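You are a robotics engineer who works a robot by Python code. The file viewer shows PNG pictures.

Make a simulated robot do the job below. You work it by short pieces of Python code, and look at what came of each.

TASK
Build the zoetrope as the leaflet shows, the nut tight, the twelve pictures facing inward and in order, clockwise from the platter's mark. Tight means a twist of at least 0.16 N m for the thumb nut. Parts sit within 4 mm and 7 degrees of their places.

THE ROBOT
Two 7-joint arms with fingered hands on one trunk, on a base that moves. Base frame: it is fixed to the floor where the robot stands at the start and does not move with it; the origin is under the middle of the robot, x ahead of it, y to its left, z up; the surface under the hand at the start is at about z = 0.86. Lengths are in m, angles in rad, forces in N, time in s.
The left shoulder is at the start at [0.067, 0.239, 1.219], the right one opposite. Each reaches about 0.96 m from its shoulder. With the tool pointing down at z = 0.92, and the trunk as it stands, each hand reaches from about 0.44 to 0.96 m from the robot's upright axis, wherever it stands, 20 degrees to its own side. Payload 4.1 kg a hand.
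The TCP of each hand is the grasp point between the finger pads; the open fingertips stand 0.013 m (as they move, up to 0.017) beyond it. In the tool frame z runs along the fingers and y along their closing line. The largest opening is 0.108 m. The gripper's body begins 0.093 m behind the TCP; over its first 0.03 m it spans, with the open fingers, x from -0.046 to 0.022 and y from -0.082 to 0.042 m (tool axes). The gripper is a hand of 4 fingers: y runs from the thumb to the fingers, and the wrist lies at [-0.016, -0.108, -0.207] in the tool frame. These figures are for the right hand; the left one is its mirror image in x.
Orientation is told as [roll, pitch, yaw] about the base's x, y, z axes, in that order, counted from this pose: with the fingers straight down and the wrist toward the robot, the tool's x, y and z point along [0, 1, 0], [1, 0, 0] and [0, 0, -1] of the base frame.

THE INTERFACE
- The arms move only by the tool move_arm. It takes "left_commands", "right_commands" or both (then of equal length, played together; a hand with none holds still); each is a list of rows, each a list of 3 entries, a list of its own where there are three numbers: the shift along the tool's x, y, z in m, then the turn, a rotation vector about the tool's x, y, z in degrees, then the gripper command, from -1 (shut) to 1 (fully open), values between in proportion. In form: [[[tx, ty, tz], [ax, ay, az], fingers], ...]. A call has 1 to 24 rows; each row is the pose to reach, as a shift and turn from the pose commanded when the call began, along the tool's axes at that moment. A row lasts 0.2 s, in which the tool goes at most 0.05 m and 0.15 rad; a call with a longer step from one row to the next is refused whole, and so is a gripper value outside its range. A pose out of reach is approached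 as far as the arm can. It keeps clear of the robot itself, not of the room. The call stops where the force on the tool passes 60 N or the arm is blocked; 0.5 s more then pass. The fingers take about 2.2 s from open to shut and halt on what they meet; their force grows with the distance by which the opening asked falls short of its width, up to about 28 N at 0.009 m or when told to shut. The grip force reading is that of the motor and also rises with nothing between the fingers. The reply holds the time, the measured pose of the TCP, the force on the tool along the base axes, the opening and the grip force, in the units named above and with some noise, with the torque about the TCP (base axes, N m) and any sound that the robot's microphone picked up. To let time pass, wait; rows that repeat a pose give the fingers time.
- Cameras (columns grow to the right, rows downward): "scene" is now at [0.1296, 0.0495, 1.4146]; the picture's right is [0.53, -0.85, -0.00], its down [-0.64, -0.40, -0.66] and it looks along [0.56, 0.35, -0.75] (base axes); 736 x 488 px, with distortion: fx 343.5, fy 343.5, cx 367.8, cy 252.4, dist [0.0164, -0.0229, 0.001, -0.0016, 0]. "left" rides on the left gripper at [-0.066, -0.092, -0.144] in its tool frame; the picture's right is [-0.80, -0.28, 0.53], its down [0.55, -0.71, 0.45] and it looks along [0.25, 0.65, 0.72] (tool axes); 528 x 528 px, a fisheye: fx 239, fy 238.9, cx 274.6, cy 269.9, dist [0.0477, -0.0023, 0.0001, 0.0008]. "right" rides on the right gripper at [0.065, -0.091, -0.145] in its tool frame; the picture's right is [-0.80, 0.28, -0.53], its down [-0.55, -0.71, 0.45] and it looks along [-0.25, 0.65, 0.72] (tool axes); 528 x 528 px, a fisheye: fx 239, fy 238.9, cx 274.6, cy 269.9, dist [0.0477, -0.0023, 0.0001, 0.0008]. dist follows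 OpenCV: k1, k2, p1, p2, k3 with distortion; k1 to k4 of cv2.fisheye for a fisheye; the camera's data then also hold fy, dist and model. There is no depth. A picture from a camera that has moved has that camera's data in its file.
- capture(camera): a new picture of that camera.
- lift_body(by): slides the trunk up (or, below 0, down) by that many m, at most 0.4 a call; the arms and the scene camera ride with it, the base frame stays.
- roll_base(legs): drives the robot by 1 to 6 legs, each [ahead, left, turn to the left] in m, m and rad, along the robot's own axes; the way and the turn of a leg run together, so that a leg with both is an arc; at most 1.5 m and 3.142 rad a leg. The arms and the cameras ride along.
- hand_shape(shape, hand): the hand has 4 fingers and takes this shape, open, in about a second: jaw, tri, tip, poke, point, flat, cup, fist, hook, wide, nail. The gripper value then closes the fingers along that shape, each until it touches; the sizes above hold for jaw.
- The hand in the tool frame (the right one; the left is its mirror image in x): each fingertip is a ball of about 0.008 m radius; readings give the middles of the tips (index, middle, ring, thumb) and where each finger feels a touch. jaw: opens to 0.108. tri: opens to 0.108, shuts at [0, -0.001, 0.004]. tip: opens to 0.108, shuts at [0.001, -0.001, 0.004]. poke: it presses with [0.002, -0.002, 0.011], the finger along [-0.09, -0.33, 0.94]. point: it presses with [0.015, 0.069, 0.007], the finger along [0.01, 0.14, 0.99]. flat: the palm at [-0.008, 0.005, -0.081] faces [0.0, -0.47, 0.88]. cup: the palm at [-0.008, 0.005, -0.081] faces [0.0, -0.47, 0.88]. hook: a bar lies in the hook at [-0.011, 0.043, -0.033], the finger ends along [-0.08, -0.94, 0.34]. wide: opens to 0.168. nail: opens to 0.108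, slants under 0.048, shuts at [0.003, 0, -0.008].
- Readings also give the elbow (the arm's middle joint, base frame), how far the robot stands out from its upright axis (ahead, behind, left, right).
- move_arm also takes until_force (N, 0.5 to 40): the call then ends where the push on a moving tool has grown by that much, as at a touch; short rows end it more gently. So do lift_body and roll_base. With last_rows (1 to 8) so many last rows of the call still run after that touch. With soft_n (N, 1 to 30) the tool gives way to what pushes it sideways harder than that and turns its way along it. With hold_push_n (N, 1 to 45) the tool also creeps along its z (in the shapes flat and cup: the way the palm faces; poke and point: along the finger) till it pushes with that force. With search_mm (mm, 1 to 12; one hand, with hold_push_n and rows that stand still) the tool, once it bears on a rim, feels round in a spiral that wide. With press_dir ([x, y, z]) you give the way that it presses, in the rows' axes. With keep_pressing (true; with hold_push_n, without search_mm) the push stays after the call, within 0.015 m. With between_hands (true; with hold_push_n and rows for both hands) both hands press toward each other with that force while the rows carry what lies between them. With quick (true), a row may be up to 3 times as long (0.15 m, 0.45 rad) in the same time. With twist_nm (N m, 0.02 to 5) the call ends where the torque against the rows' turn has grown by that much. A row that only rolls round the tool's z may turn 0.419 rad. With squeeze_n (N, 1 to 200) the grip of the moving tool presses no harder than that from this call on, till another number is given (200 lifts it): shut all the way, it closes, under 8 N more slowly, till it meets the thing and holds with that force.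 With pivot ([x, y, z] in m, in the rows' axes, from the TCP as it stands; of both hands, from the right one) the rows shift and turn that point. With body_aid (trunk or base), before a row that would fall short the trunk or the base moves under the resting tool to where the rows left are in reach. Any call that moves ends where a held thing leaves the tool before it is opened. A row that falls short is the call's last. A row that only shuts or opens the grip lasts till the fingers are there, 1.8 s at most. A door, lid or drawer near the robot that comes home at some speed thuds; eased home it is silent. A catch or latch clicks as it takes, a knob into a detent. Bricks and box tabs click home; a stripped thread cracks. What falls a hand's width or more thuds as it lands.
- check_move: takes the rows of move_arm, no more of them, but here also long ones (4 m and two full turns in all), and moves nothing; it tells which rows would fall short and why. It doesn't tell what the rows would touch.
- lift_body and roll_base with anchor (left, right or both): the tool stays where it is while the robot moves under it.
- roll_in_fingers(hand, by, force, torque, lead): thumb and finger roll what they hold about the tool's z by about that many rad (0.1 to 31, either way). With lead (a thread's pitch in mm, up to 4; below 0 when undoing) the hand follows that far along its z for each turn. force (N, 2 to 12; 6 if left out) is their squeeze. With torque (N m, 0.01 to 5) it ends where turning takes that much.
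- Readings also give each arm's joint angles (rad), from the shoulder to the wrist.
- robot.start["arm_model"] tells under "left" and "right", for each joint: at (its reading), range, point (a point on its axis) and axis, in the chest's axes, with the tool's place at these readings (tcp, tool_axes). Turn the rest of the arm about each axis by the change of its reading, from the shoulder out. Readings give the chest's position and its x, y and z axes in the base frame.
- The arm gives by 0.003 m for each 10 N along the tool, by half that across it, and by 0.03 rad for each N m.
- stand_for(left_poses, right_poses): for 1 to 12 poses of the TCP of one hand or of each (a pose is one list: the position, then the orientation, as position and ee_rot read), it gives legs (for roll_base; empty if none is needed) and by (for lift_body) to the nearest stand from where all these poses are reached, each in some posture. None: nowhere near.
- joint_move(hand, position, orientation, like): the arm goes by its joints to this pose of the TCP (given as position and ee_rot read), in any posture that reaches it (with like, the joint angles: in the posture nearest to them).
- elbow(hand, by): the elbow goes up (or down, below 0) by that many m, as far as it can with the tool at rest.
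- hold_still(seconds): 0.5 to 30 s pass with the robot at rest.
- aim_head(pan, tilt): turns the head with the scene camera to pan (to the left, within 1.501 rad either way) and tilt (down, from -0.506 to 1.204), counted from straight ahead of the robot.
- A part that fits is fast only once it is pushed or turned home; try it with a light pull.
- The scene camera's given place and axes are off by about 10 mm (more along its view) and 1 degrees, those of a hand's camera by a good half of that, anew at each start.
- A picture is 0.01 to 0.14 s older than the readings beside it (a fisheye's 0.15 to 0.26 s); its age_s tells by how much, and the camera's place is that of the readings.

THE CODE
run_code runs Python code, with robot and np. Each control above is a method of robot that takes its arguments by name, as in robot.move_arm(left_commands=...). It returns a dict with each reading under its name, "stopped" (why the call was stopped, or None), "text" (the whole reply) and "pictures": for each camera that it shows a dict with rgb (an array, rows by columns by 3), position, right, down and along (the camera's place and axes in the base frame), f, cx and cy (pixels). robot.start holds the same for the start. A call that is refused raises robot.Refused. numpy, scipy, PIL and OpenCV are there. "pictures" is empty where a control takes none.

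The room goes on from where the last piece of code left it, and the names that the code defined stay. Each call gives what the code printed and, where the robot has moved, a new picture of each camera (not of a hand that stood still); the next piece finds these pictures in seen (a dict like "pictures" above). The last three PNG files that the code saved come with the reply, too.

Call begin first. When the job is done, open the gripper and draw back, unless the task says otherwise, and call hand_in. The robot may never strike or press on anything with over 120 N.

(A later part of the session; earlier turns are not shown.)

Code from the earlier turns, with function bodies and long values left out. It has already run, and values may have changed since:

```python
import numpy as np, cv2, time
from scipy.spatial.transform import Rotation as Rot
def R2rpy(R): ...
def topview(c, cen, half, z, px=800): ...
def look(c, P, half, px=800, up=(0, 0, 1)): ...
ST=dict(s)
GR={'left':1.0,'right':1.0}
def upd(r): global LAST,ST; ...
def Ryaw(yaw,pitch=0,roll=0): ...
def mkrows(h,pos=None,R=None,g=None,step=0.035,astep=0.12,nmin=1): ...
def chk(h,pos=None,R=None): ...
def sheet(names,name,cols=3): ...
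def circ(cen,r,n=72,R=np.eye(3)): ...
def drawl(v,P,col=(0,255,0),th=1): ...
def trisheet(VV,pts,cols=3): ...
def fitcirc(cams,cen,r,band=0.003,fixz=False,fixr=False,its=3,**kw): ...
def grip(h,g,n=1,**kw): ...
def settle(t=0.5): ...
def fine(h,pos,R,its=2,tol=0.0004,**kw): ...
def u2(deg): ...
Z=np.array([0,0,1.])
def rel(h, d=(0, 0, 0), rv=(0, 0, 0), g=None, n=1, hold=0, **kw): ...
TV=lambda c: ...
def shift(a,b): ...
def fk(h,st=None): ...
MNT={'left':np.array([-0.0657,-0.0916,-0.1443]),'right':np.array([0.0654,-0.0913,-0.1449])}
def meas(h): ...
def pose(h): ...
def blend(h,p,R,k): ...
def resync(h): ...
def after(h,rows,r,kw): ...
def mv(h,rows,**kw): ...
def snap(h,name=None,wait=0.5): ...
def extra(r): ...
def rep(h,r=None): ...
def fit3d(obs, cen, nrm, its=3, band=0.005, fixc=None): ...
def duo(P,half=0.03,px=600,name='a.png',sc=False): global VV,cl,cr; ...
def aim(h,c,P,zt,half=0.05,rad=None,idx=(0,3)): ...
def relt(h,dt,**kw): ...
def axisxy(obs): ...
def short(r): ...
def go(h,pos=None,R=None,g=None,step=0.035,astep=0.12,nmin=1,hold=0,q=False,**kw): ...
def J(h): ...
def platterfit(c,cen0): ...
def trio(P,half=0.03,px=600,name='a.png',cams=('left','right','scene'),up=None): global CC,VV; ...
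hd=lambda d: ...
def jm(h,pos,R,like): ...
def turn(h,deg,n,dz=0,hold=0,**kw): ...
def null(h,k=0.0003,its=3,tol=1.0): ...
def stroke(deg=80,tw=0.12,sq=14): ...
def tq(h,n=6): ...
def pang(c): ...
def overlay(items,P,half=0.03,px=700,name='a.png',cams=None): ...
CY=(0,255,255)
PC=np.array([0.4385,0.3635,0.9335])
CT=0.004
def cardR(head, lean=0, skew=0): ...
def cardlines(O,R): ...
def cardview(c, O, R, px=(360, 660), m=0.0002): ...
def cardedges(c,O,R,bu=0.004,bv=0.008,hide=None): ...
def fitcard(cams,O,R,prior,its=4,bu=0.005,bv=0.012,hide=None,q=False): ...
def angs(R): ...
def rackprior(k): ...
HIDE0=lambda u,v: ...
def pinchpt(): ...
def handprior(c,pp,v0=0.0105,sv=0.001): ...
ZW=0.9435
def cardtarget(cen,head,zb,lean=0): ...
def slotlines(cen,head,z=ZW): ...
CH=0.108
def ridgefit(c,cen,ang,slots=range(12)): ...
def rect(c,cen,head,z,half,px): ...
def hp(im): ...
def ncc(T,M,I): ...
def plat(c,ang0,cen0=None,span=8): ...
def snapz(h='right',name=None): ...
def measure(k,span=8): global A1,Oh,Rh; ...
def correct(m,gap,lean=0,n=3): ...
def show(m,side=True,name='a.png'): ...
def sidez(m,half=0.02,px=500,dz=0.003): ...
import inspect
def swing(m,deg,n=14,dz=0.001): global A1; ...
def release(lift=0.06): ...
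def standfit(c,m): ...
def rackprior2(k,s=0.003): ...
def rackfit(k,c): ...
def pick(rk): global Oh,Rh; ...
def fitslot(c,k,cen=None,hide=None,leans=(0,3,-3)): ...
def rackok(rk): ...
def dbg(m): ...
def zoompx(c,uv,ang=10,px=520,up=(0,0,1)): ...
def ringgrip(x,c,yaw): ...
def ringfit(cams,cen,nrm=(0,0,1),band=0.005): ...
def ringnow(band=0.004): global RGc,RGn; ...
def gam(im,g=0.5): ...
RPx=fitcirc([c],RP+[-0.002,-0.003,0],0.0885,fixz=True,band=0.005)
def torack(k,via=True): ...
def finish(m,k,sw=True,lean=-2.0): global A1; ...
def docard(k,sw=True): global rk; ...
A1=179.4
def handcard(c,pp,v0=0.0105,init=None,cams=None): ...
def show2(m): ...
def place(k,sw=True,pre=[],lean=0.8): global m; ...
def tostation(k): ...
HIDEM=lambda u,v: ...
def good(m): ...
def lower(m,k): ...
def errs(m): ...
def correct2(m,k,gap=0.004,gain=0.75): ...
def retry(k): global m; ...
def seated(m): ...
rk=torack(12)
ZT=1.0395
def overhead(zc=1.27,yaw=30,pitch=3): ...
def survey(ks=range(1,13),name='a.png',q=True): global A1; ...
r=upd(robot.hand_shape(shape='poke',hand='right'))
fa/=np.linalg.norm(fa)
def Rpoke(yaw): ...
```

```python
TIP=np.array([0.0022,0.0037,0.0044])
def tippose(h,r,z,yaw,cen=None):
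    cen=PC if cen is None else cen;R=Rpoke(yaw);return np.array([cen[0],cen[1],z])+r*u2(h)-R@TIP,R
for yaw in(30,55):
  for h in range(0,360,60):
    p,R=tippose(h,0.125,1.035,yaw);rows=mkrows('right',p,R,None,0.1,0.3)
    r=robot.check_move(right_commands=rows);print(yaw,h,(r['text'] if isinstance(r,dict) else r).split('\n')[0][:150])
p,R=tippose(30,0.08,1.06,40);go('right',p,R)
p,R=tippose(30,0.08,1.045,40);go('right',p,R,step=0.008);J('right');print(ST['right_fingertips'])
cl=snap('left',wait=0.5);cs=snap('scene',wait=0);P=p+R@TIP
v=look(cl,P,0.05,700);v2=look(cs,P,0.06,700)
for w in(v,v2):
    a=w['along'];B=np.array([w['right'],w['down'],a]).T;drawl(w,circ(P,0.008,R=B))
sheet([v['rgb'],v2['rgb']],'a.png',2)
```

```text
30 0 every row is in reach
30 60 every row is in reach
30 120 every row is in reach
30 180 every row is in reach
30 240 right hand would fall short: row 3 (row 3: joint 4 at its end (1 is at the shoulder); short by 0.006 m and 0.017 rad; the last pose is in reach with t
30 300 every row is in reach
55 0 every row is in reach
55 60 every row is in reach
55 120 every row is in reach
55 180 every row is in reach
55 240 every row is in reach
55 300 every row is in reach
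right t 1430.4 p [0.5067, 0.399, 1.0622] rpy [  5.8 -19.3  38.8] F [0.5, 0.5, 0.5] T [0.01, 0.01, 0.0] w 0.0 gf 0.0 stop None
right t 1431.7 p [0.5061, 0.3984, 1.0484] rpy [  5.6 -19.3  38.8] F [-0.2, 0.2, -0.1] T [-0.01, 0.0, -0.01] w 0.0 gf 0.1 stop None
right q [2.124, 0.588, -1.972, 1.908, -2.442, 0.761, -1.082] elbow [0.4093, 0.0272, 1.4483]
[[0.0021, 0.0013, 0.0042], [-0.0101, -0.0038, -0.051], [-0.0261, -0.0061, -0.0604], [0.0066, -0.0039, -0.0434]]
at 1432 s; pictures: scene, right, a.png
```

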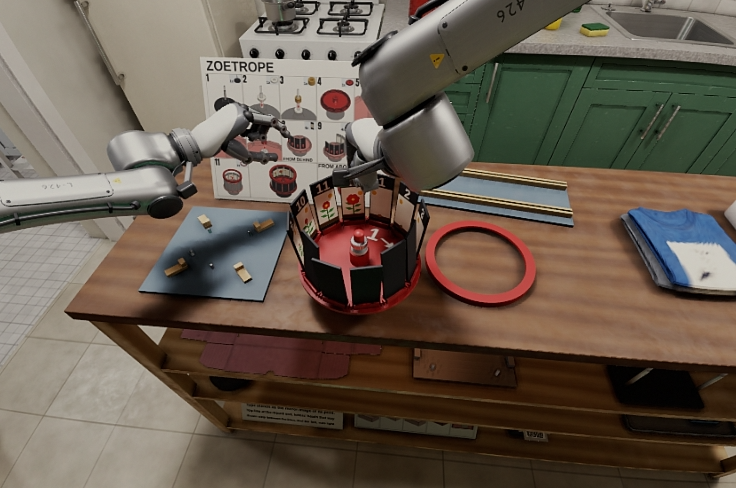

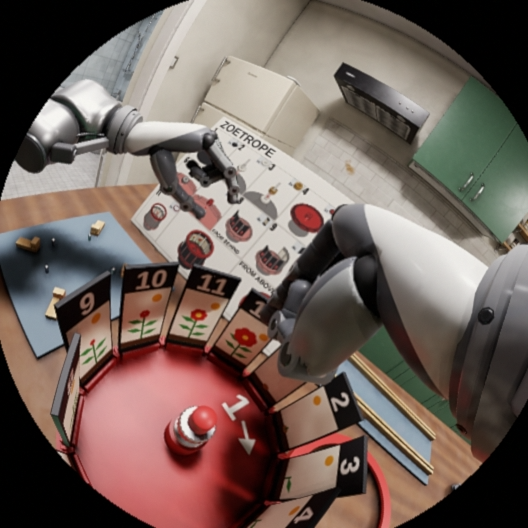

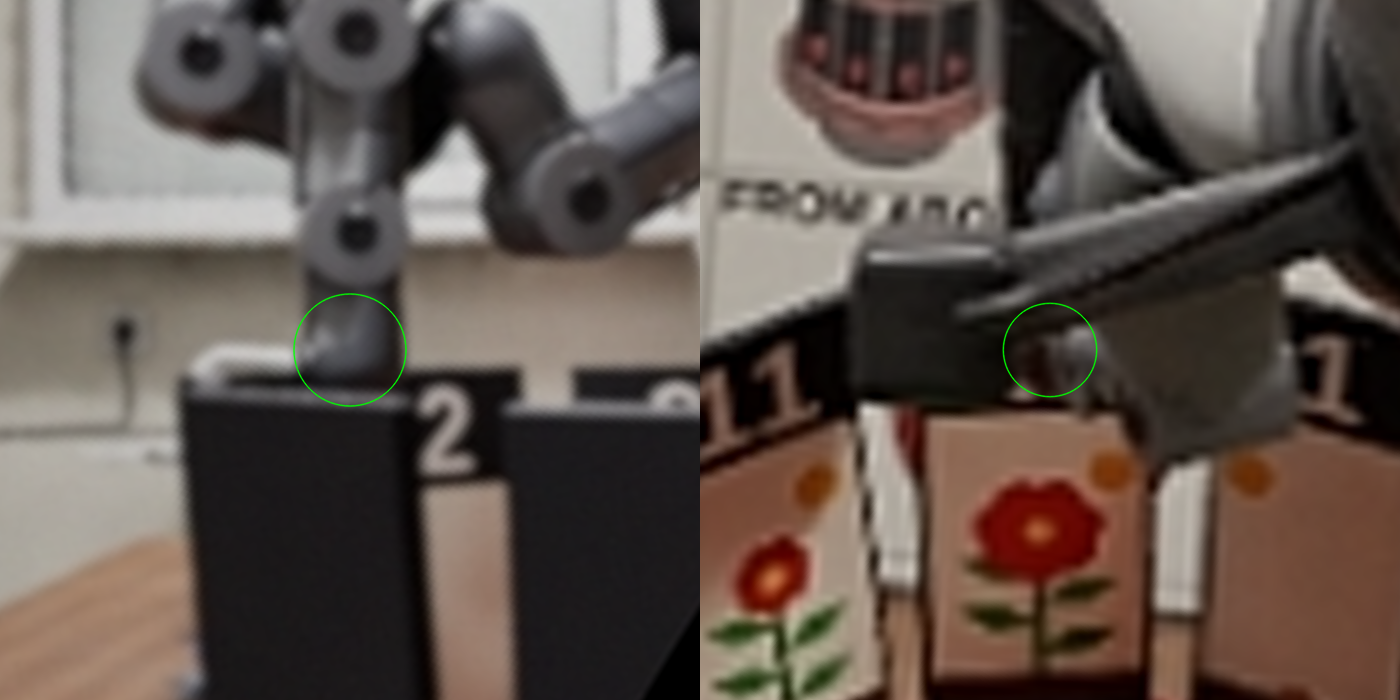

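```python
tt=[]
for i in range(5): settle(0.5);tt.append(ST['right_fingertips'][0])
TIP=np.mean(tt,0);print(TIP,np.std(tt,0))
YP=50
def push(k,r0,r1,back=0.004,z=1.0355,cen=None,zs=1.062):
    h=A1-30*(k-1);s=np.sign(r1-r0)
    p,R=tippose(h,r0,zs,YP,cen)
    p0=pose('right')[0]
    if p0[2]<p[2]-0.003: go('right',[p0[0],p0[1],p[2]],q=True)
    go('right',p,R,q=True,step=0.025,hold=1)
    p,R=tippose(h,r0,z,YP,cen);r=go('right',p,R,step=0.009,q=True,hold=1)
    p,R=tippose(h,r1,z,YP,cen);r=go('right',p,R,step=0.002,q=True,hold=2)
    pm,Rm=meas('right');t=pm+Rm@np.array(ST['right_fingertips'][0]);c0=PC if cen is None else cen
    print('push',k,'tip r %.1f'%((t[:2]-c0[:2])@u2(h)[:2]*1000),'z %.4f'%t[2],'F',ST['right_contact_force'])
    rel('right',-s*back*u2(h),n=2);rel('right',[0,0,zs-z],n=2)
for k in(12,8,5,4): push(k,0.070,0.0955)
overhead(zc=1.28,pitch=-4);sv=survey()
```

```text
[0.0021 0.0013 0.0042] [0. 0. 0.]
push 12 tip r 95.7 z 1.0357 F [0.1, 0.3, 0.3]
push 8 tip r 93.7 z 1.0359 F [0.7, 1.4, -0.1]
push 5 tip r 94.9 z 1.0356 F [-0.1, 0.8, 0.8]
push 4 tip r 95.7 z 1.0345 F [0.7, 0.8, 0.8]
A1 359.7 [0.4382 0.3638] [0.75 0.95 0.98] t 1468.9
1 h 360 lean 5.9 top 106.3 bot 95.2 [[15, 16, 14, 14]], 'med': 0.17, 'p
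2 h 330 lean 5.7 top 105.9 bot 95.2 [[16, 16, 14, 14]], 'med': 0.16, 'p
3 h 300 lean 6.0 top 106.1 bot 94.9 [[16, 15, 14, 12]], 'med': 0.23, 'p
4 h 270 lean 6.0 top 106.6 bot 95.3 [[1, 1, 4, 1]], 'med': 0.07, 'prior
5 h 240 lean 5.8 top 106.4 bot 95.4 [[2, 1, 4, 3]], 'med': 0.11, 'prior
6 h 210 lean -3.6 top 89.1 bot 95.9 [[15, 4, 3, 2]], 'med': 0.15, 'prio
7 h 180 lean -1.4 top 92.6 bot 95.2 [[7, 13, 2, 8]], 'med': 0.22, 'prio
8 h 150 lean 5.6 top 105.8 bot 95.4 [[9, 16, 7, 12]], 'med': 0.11, 'pri
9 h 120 lean 5.8 top 105.9 bot 95.1 [[16, 16, 12, 13]], 'med': 0.16, 'p
10 h 90 lean 5.6 top 105.7 bot 95.2 [[16, 16, 13, 12]], 'med': 0.09, 'p
11 h 60 lean 5.5 top 105.6 bot 95.2 [[16, 16, 13, 14]], 'med': 0.1, 'pr
12 h 30 lean 5.6 top 105.7 bot 95.2 [[16, 15, 14, 14]], 'med': 0.19, 'p
at 1469 s; pictures: scene, right, a.png
```

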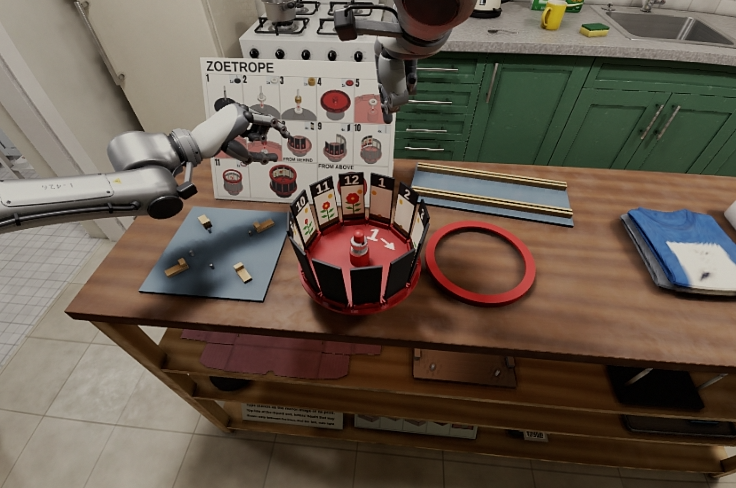

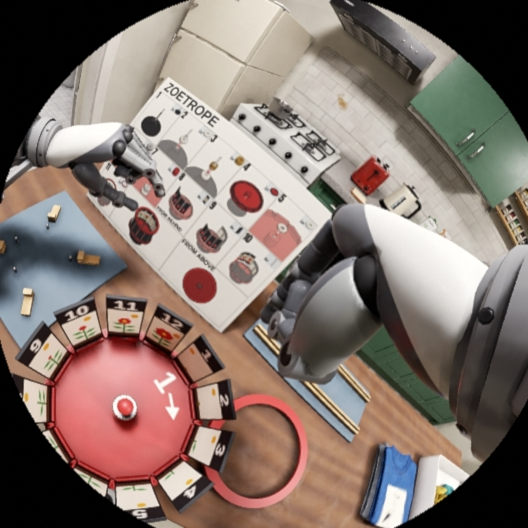

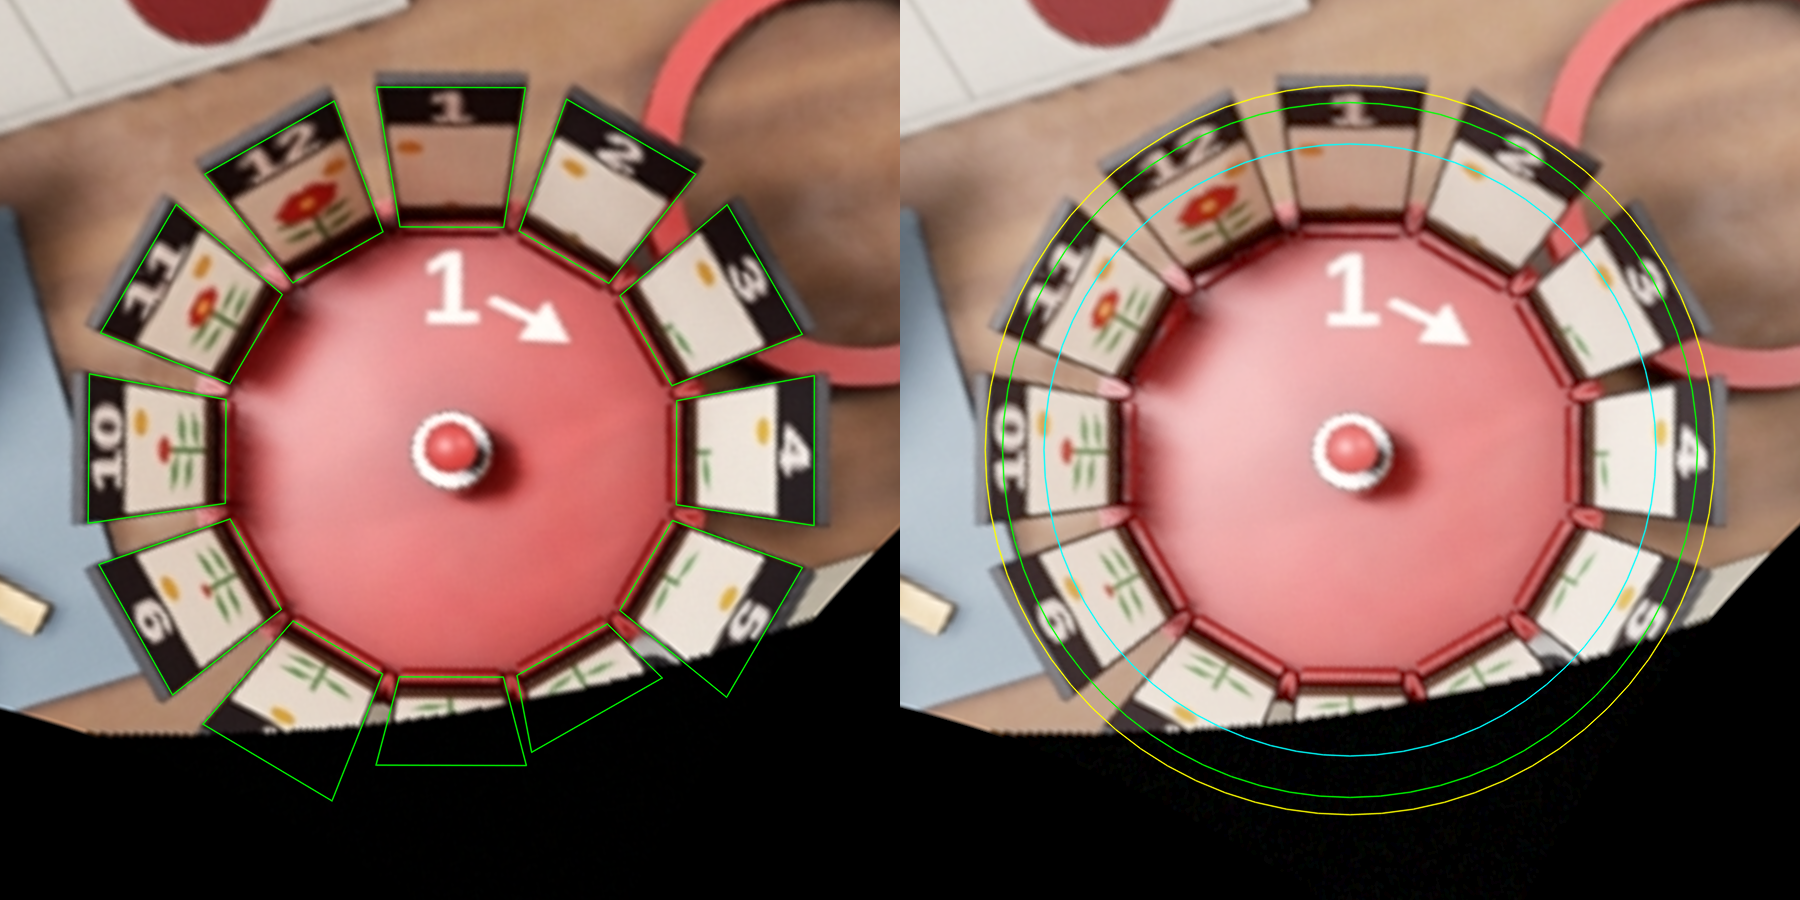

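```python
src=inspect.getsource(cardedges).replace('col[0]>1.12*col[2]','col[0]>1.03*col[2]');exec(src)
for k in(12,1,2): push(k,0.122,0.1025)
overhead(zc=1.28,pitch=10);sv=survey()
```

```text
push 12 tip r 101.6 z 1.0361 F [-0.2, -0.1, 0.4]
push 1 tip r 102.8 z 1.0364 F [0.3, -0.4, -0.2]
push 2 tip r 101.7 z 1.0343 F [0.1, 0.3, 1.1]
A1 359.8 [0.437  0.3646] [0.73 0.93 0.96] t 1491.2
1 h 360 lean 0.1 top 95.4 bot 95.3 [[15, 16, 12, 14]], 'med': 0.27, 'p
2 h 330 lean -1.3 top 93.1 bot 95.5 [[16, 16, 13, 14]], 'med': 0.08, 'p
3 h 300 lean 5.9 top 105.9 bot 94.8 [[16, 16, 13, 12]], 'med': 0.23, 'p
4 h 270 lean 6.2 top 106.4 bot 94.7 [[16, 16, 13, 12]], 'med': 0.24, 'p
5 h 240 lean 6.0 top 106.2 bot 95.0 [[16, 16, 13, 10]], 'med': 0.2, 'pr
6 h 210 lean 6.0 top 106.2 bot 95.0 [[16, 16, 14, 10]], 'med': 0.2, 'pr
7 h 180 lean 5.9 top 106.2 bot 95.1 [[16, 16, 13, 11]], 'med': 0.22, 'p
8 h 150 lean 5.7 top 106.0 bot 95.2 [[16, 16, 13, 14]], 'med': 0.14, 'p
9 h 120 lean 5.8 top 106.1 bot 95.2 [[16, 16, 12, 14]], 'med': 0.12, 'p
10 h 90 lean 5.7 top 106.0 bot 95.3 [[16, 16, 12, 12]], 'med': 0.07, 'p
11 h 60 lean 5.3 top 105.7 bot 95.6 [[16, 15, 13, 14]], 'med': 0.16, 'p
12 h 30 lean 0.3 top 95.2 bot 94.5 [[16, 14, 8, 14]], 'med': 0.14, 'pr
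at 1491 s; pictures: scene, right, a.png
```

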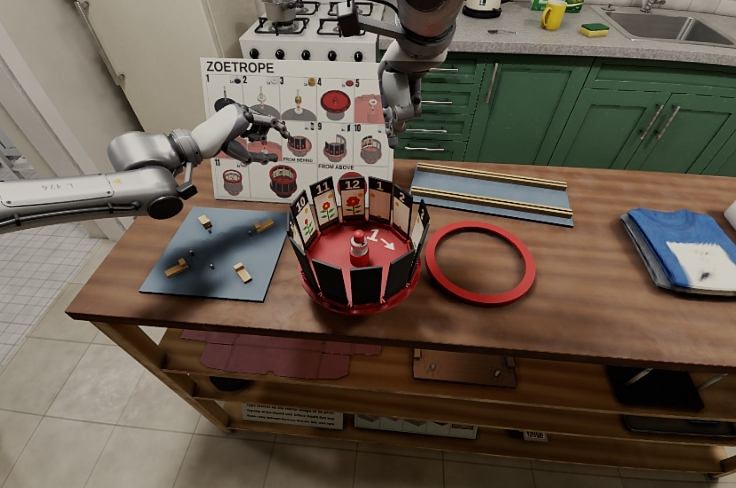

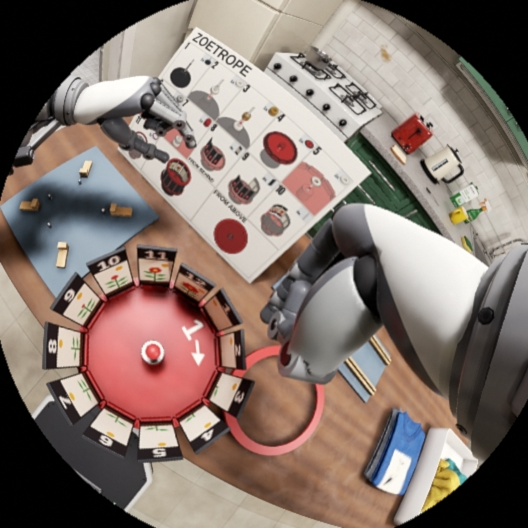

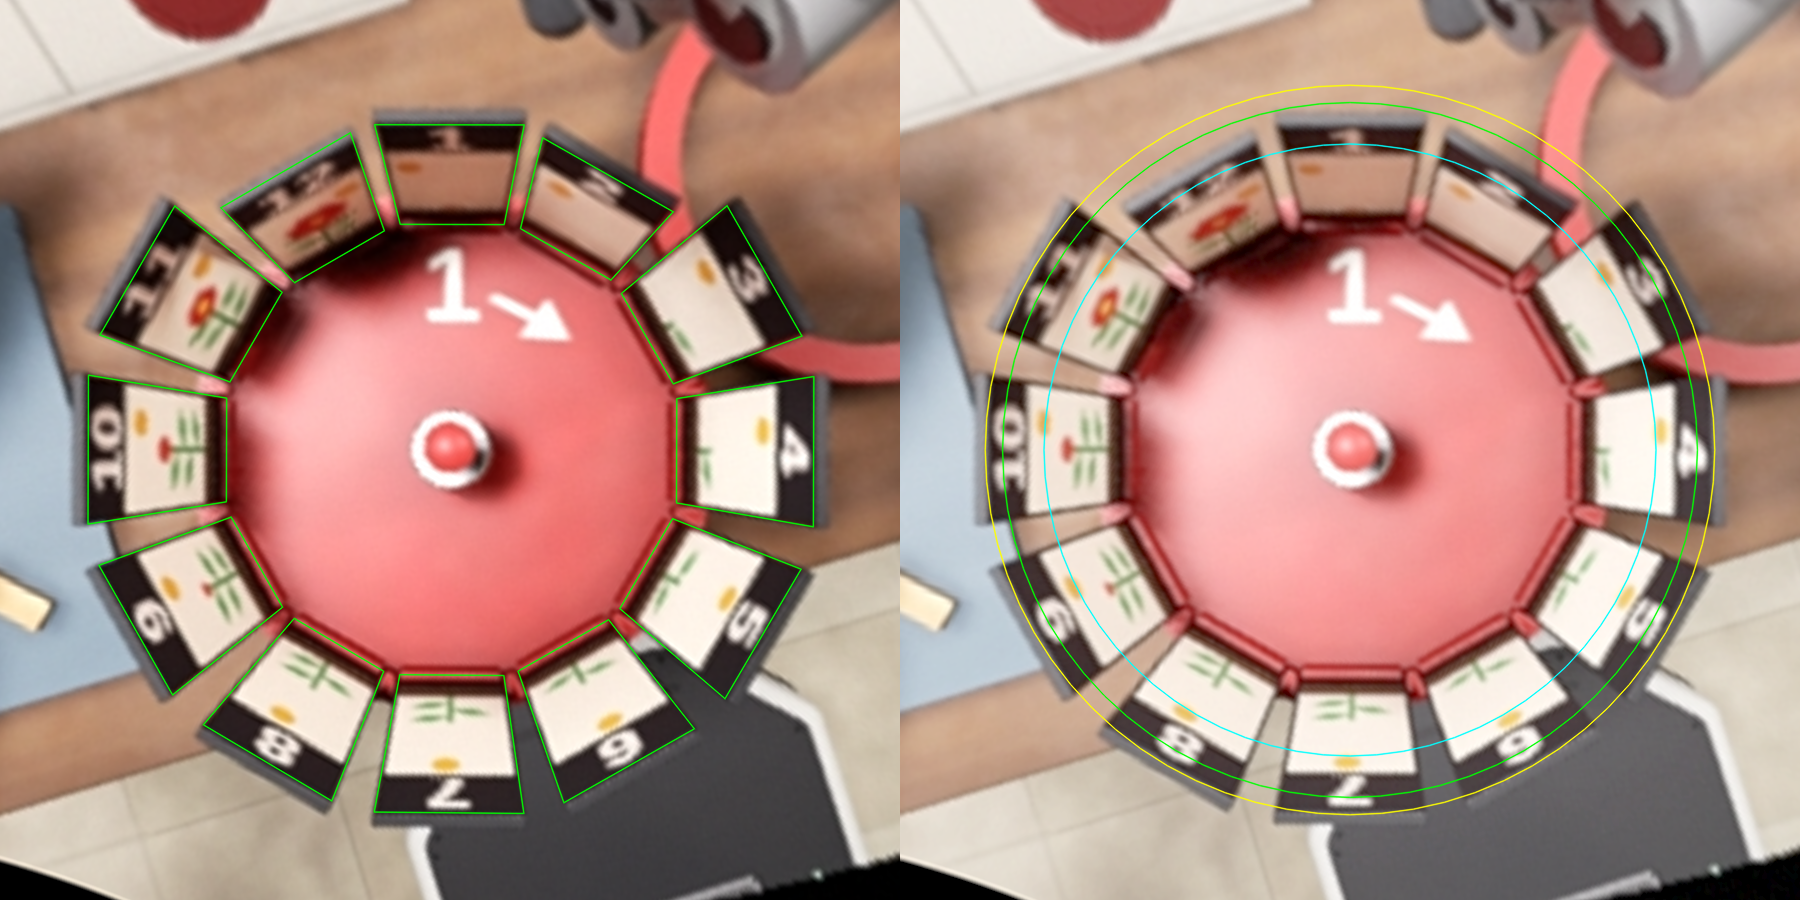

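```python
for k in(11,10,9,8,7,6,5,4,3): push(k,0.122,0.1022)
overhead(zc=1.28,pitch=10);sv=survey()
```

```text
push 11 tip r 101.9 z 1.0354 F [0.5, -0.5, -0.5]
push 10 tip r 102.0 z 1.0358 F [-0.1, -0.2, -0.6]
push 9 tip r 103.0 z 1.0362 F [-0.9, 0.2, -0.2]
push 8 tip r 102.9 z 1.0349 F [-0.4, 0.3, -0.3]
push 7 tip r 101.7 z 1.0352 F [0.5, -0.3, 0.6]
push 6 tip r 102.8 z 1.0349 F [0.4, 0.2, 0.4]
push 5 tip r 102.4 z 1.0351 F [-0.7, 0.1, 0.4]
push 4 tip r 101.8 z 1.0358 F [-0.3, -0.9, 0.3]
push 3 tip r 100.7 z 1.0359 F [0.4, -0.5, -0.9]
A1 359.8 [0.4362 0.3633] [0.73 0.94 0.97] t 1552.8
1 h 360 lean 0.2 top 95.6 bot 95.3 [[14, 16, 12, 14]], 'med': 0.21, 'p
2 h 330 lean -0.2 top 95.3 bot 95.6 [[16, 16, 12, 14]], 'med': 0.08, 'p
3 h 300 lean -0.9 top 93.2 bot 94.9 [[16, 16, 14, 13]], 'med': 0.24, 'p
4 h 270 lean -0.8 top 93.4 bot 94.9 [[16, 16, 14, 14]], 'med': 0.25, 'p
5 h 240 lean -1.1 top 93.1 bot 95.2 [[16, 16, 14, 14]], 'med': 0.14, 'p
6 h 210 lean -0.9 top 93.5 bot 95.2 [[16, 16, 14, 14]], 'med': 0.21, 'p
7 h 180 lean -2.4 top 91.0 bot 95.5 [[16, 16, 14, 14]], 'med': 0.14, 'p
8 h 150 lean -1.8 top 92.2 bot 95.6 [[16, 16, 14, 14]], 'med': 0.11, 'p
9 h 120 lean -1.2 top 93.2 bot 95.4 [[16, 16, 14, 14]], 'med': 0.11, 'p
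10 h 90 lean -2.0 top 91.9 bot 95.6 [[16, 16, 12, 14]], 'med': 0.06, 'p
11 h 60 lean -2.2 top 91.5 bot 95.6 [[16, 16, 13, 13]], 'med': 0.16, 'p
12 h 30 lean -1.5 top 92.5 bot 95.3 [[15, 14, 9, 14]], 'med': 0.25, 'pr
at 1553 s; pictures: scene, a.png
```

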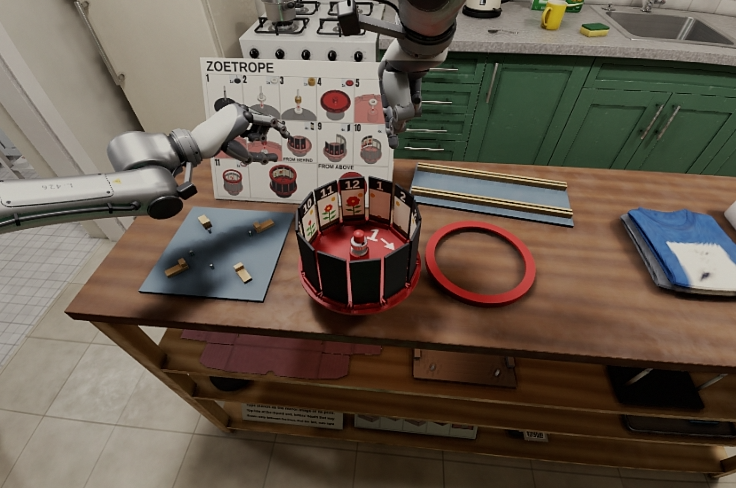

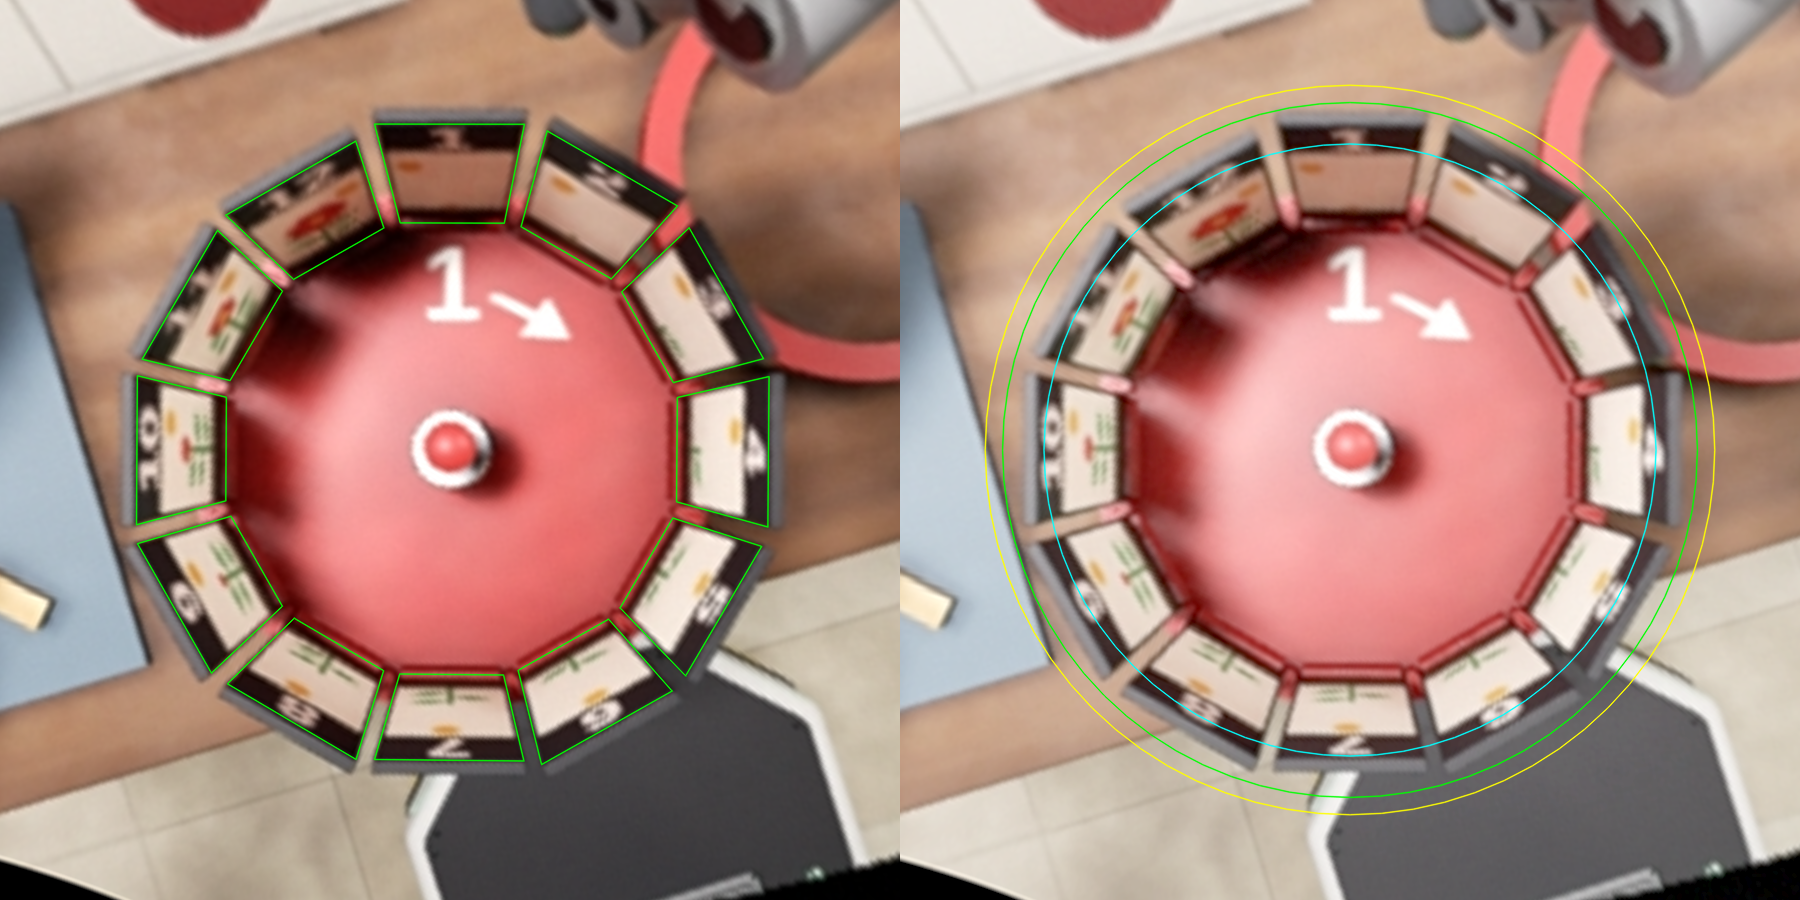

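```python
import io,contextlib
def leans():
    with contextlib.redirect_stdout(io.StringIO()): s=survey()
    print('t',ST['time'],'A1 %.1f'%A1,[round(s['k'][j]['tr'],1) for j in s['k']]);return s
for w in(0.5,0.7,1,3,10):
    settle(w);sv=leans()
```

```text
t 1553.8 A1 359.8 [np.float64(95.6), np.float64(95.2), np.float64(93.2), np.float64(93.4), np.float64(93.0), np.float64(93.5), np.float64(91.0), np.float64(92.2), np.float64(93.1), np.float64(91.7), np.float64(91.6), np.float64(95.1)]
t 1555.0 A1 359.8 [np.float64(95.5), np.float64(95.2), np.float64(93.2), np.float64(93.4), np.float64(93.0), np.float64(93.4), np.float64(91.0), np.float64(92.2), np.float64(93.2), np.float64(91.8), np.float64(91.6), np.float64(93.0)]
t 1556.6 A1 359.8 [np.float64(95.6), np.float64(95.2), np.float64(93.2), np.float64(93.4), np.float64(93.0), np.float64(93.5), np.float64(91.0), np.float64(92.2), np.float64(93.2), np.float64(91.8), np.float64(91.6), np.float64(92.9)]
t 1560.1 A1 359.8 [np.float64(95.6), np.float64(95.2), np.float64(93.2), np.float64(93.4), np.float64(93.0), np.float64(93.5), np.float64(91.0), np.float64(92.3), np.float64(93.2), np.float64(91.8), np.float64(91.6), np.float64(92.8)]
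t 1570.6 A1 359.8 [np.float64(95.6), np.float64(95.2), np.float64(93.2), np.float64(93.4), np.float64(93.0), np.float64(93.5), np.float64(91.0), np.float64(92.2), np.float64(93.2), np.float64(91.8), np.float64(91.5), np.float64(93.0)]
at 1571 s; pictures: scene, a.png
```

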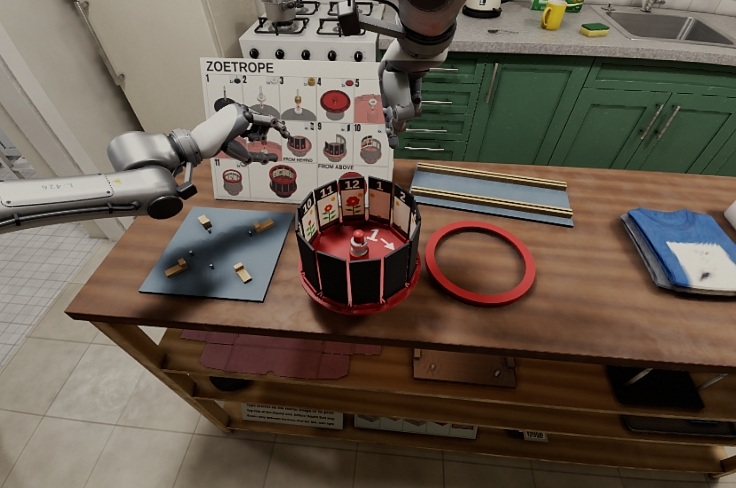

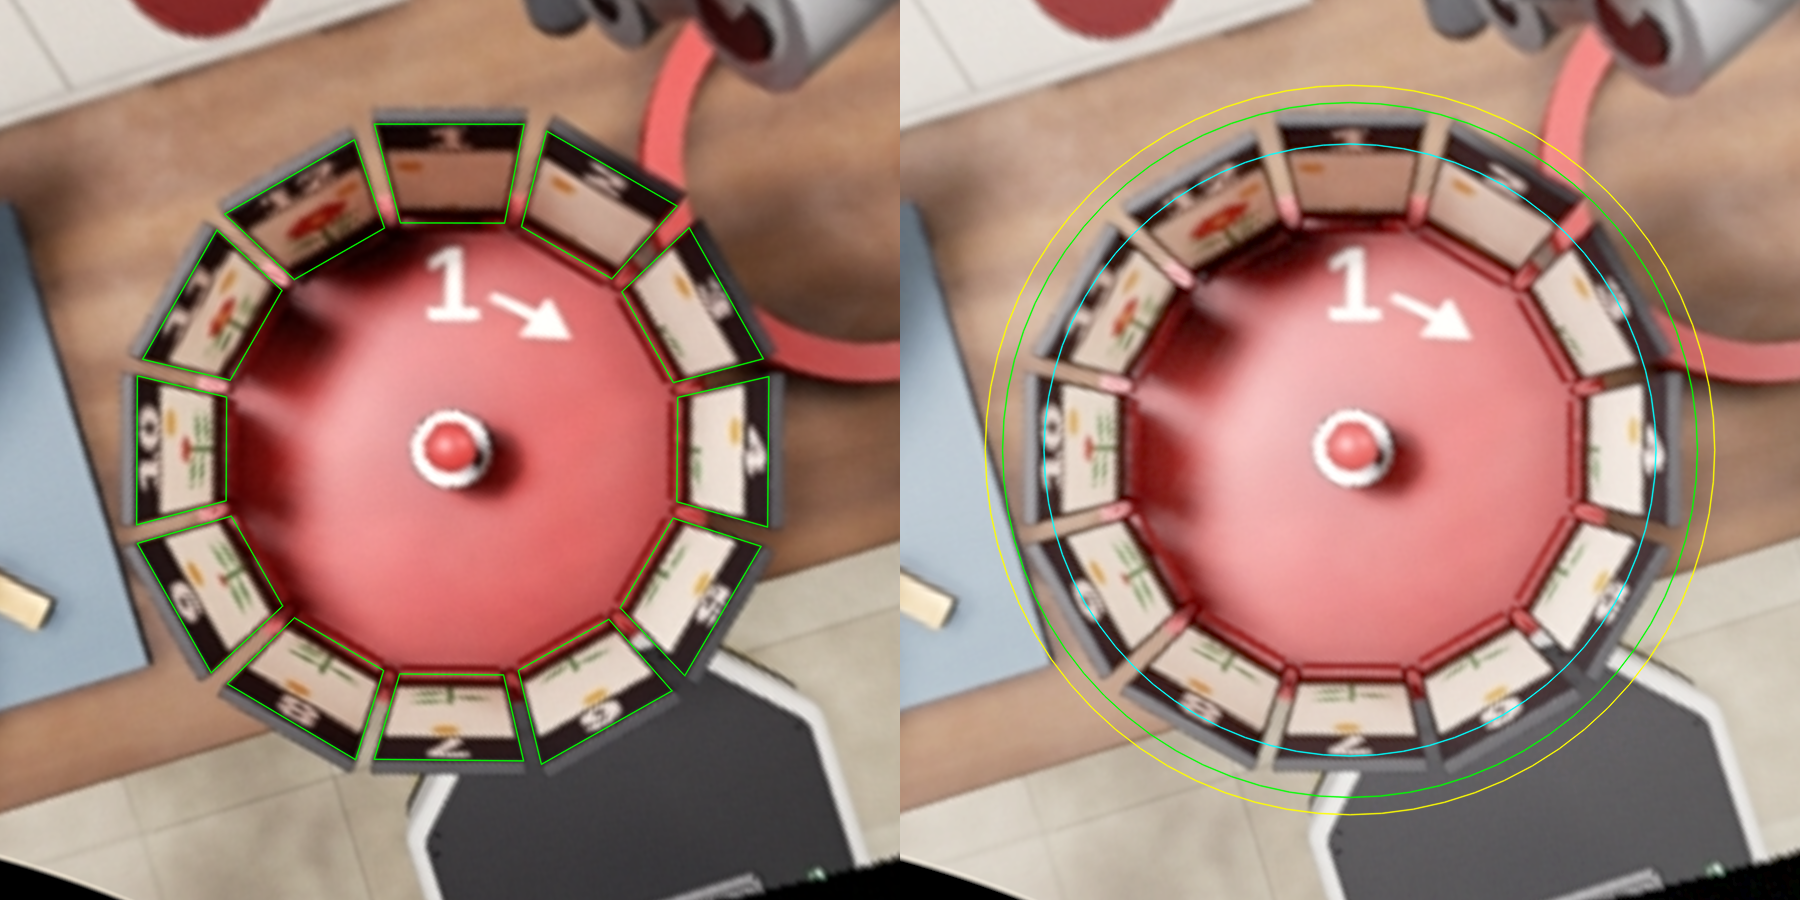

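```python
RL=Ryaw(-62,-50);pl_=np.array([0.41,0.675,1.052])-RL@MNT['left'];print(pl_)
r=chk('left',pl_,RL)
if 'every row' in r['text']:
    go('left',pose('left')[0]+[0,0.04,0],q=True);go('left',pl_,RL,step=0.02);J('left')
go('right',[0.62,0.20,1.13],Ryaw(0),q=True)
r=upd(robot.hand_shape(shape='tri',hand='right'));GR['right']=1.0
gp=RPx[:3]+0.0967*u2(-35)
go('right',[gp[0],gp[1],1.05],Ryaw(-35),g=-0.4,q=True,hold=3)
go('right',[gp[0],gp[1],0.92],Ryaw(-35))
c=snapz();x=fitcirc([c],RPx[:3],0.0885,fixz=True)
cl=snap('left',wait=0);sheet([look(cl,[PC[0],PC[1],1.0],0.14,800)['rgb']],'a.png',1)
```

```text
[0.5475 0.5563 1.0294]
every row is in reach
left fingertips at the last pose, as now bent (base frame): [[0.557, 0.538, 1.046], [0.536, 0.598, 1.058], [0.548, 0.613, 1.062], [0.543, 0.568, 1.007]]
left t 1573.9 p [0.5484, 0.5552, 1.028] rpy [ -0.1 -50.4 -62.1] F [0.1, 0.3, 0.8] T [0.01, 0.0, 0.02] w 0.0329 gf 0.1 stop None
left q [1.29, 1.07, -1.838, 1.257, 0.553, 1.117, 0.88] elbow [0.1406, 0.7247, 1.2192]
right t 1580.2 p [0.6571, 0.11, 0.9246] rpy [ -0.1   0.2 -34.8] F [-0.5, -0.7, 0.3] T [0.02, -0.01, -0.05] w 0.0319 gf 0.0 stop None
circ [0.5761 0.1673 0.875  0.0889] n 59 med 0.08
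at 1581 s; pictures: scene, right, left, a.png
```

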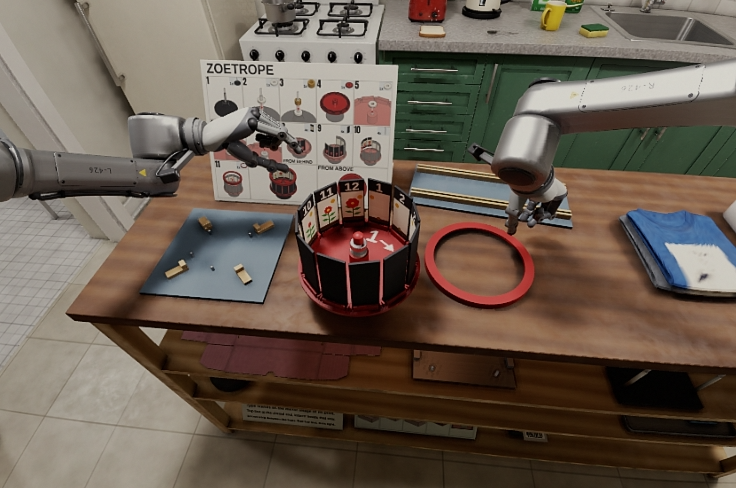

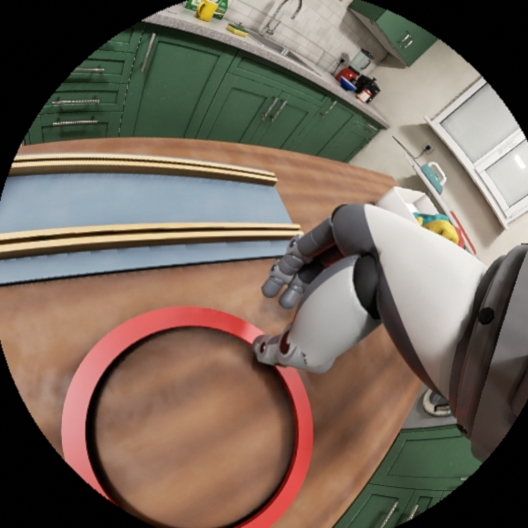

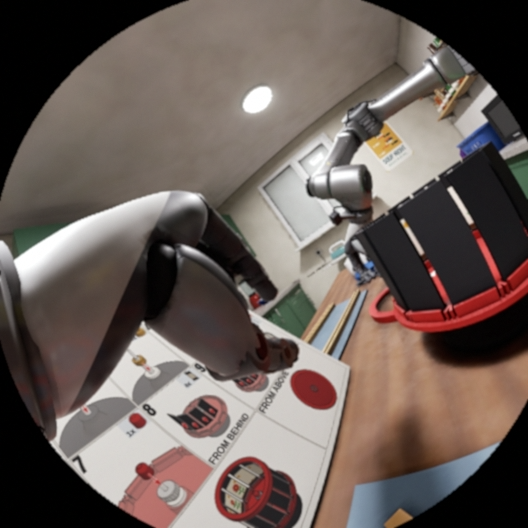

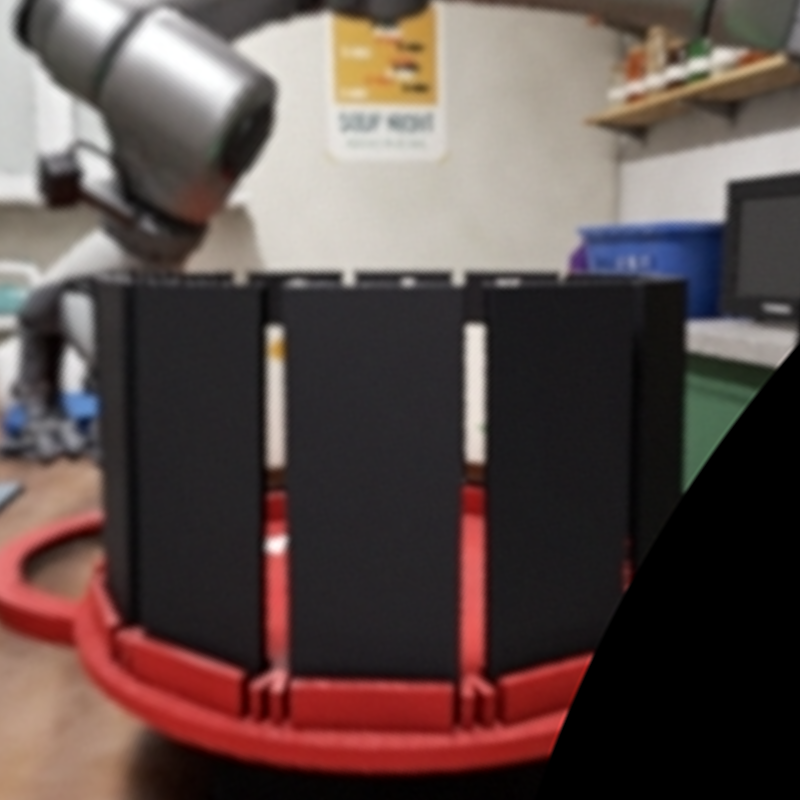

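```python
LB=snap('left','LB',wait=0)
ringgrip(x,c,-35)
rel('right',[0,0,0.015],n=5)
rel('right',[0.005,-0.015,0.06],n=5)
c=snapz();cn,Rn=ringfit([c],c['tp']-0.0967*u2(-35)+[0,0,-0.005]);cn,Rn=ringfit([c],cn,Rn[:,2],band=0.003)
RGc=c['tR'].T@(cn-c['tp']);RGn=c['tR'].T@Rn[:,2];ringnow()
YR=A1-15-360
p=pose('right')[0];go('right',[p[0],p[1],1.10],step=0.02,q=True)
go('right',np.array([0.58,0.16,1.10])+0.097*u2(YR),Ryaw(YR,3.5),step=0.02,astep=0.06)
c,cn,Rn=ringnow();print(ST['right_fingertips'])
v=look(c,cn,0.15,700,up=u2(YR));drawl(v,circ(cn,0.0885,R=Rn));drawl(v,circ(cn,0.1068,R=Rn));sheet([v['rgb']],'a.png',1)
```

```text
right t 1582.7 p [0.6555, 0.1109, 0.8762] rpy [ -0.1   0.2 -34.8] F [0.3, -0.3, -0.5] T [-0.01, -0.03, 0.01] w 0.0319 gf 0.2 stop None
right t 1586.5 p [0.6554, 0.111, 0.8763] rpy [ -0.1   0.1 -35.1] F [-0.1, -1.5, -0.3] T [0.07, -0.02, 0.02] w 0.0128 gf 16.2 stop None
[[0.0092, 0.0135, 0.0041], [-0.0092, 0.0142, 0.0045], [-0.0271, -0.0042, -0.0708], [-0.0004, -0.0129, 0.0028]]
fit3d [0.5834 0.155  0.9402] normal [-0.044  0.071  0.997] n 95 med 0.23
fit3d [0.5828 0.1547 0.9411] normal [-0.049  0.059  0.997] n 95 med 0.23
fit3d [0.5831 0.1549 0.9406] normal [-0.043  0.066  0.997] n 95 med 0.22
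in hand [ 0.0032 -0.096   0.0079] sag 4.2 w 0.0132
right t 1595.2 p [0.6731, 0.1349, 1.1] rpy [  0.    3.4 -15.1] F [-0.3, 0.2, -0.2] T [-0.07, -0.07, -0.05] w 0.0133 gf 15.8 stop None
fit3d [0.5799 0.1653 1.0934] normal [-0.042  0.092  0.995] n 87 med 0.32
in hand [ 0.0046 -0.0965  0.0123] sag 7.1 w 0.0136
[[0.0101, 0.0147, 0.0039], [-0.0083, 0.014, 0.0043], [-0.0275, -0.004, -0.0713], [0.0002, -0.0135, 0.0027]]
at 1596 s; pictures: scene, right, a.png
```

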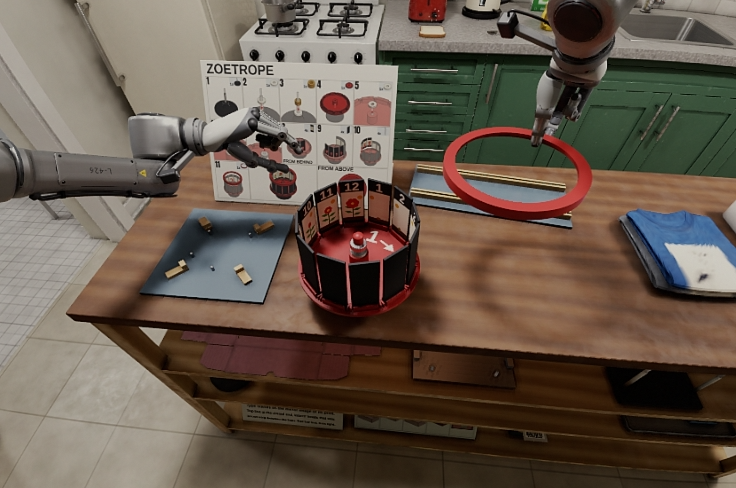

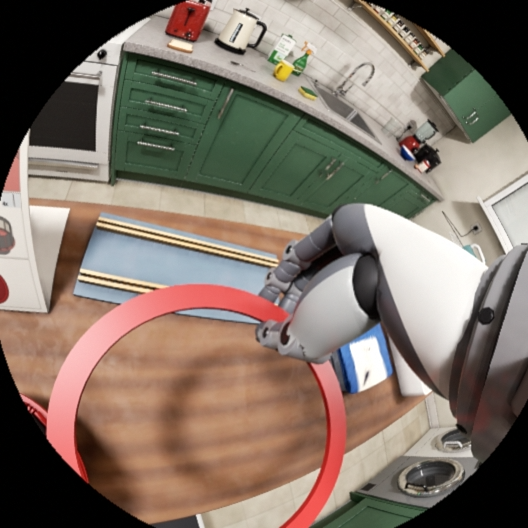

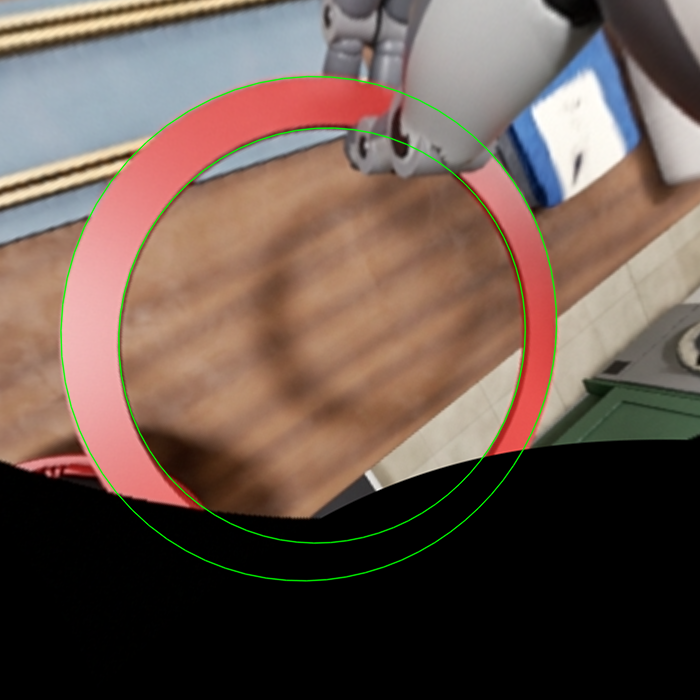

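```python
def ringviews(cn,Rn,name='a.png',half=0.135):
    c=snapz();cl=snap('left',wait=0);cs=snap('scene',wait=0);out=[]
    for cam,up in((cl,Z),(cs,Z)):
        v=look(cam,cn,half,800,up=up)
        drawl(v,circ(cn,0.1068,R=Rn));drawl(v,circ(cn-0.015*Rn[:,2],0.1068,R=Rn),CY);out.append(v['rgb'])
    sheet(out,name,2);return c,cl,cs
c,cl,cs=ringviews(cn,Rn)
```

```text
at 1596 s; pictures: scene, a.png
```

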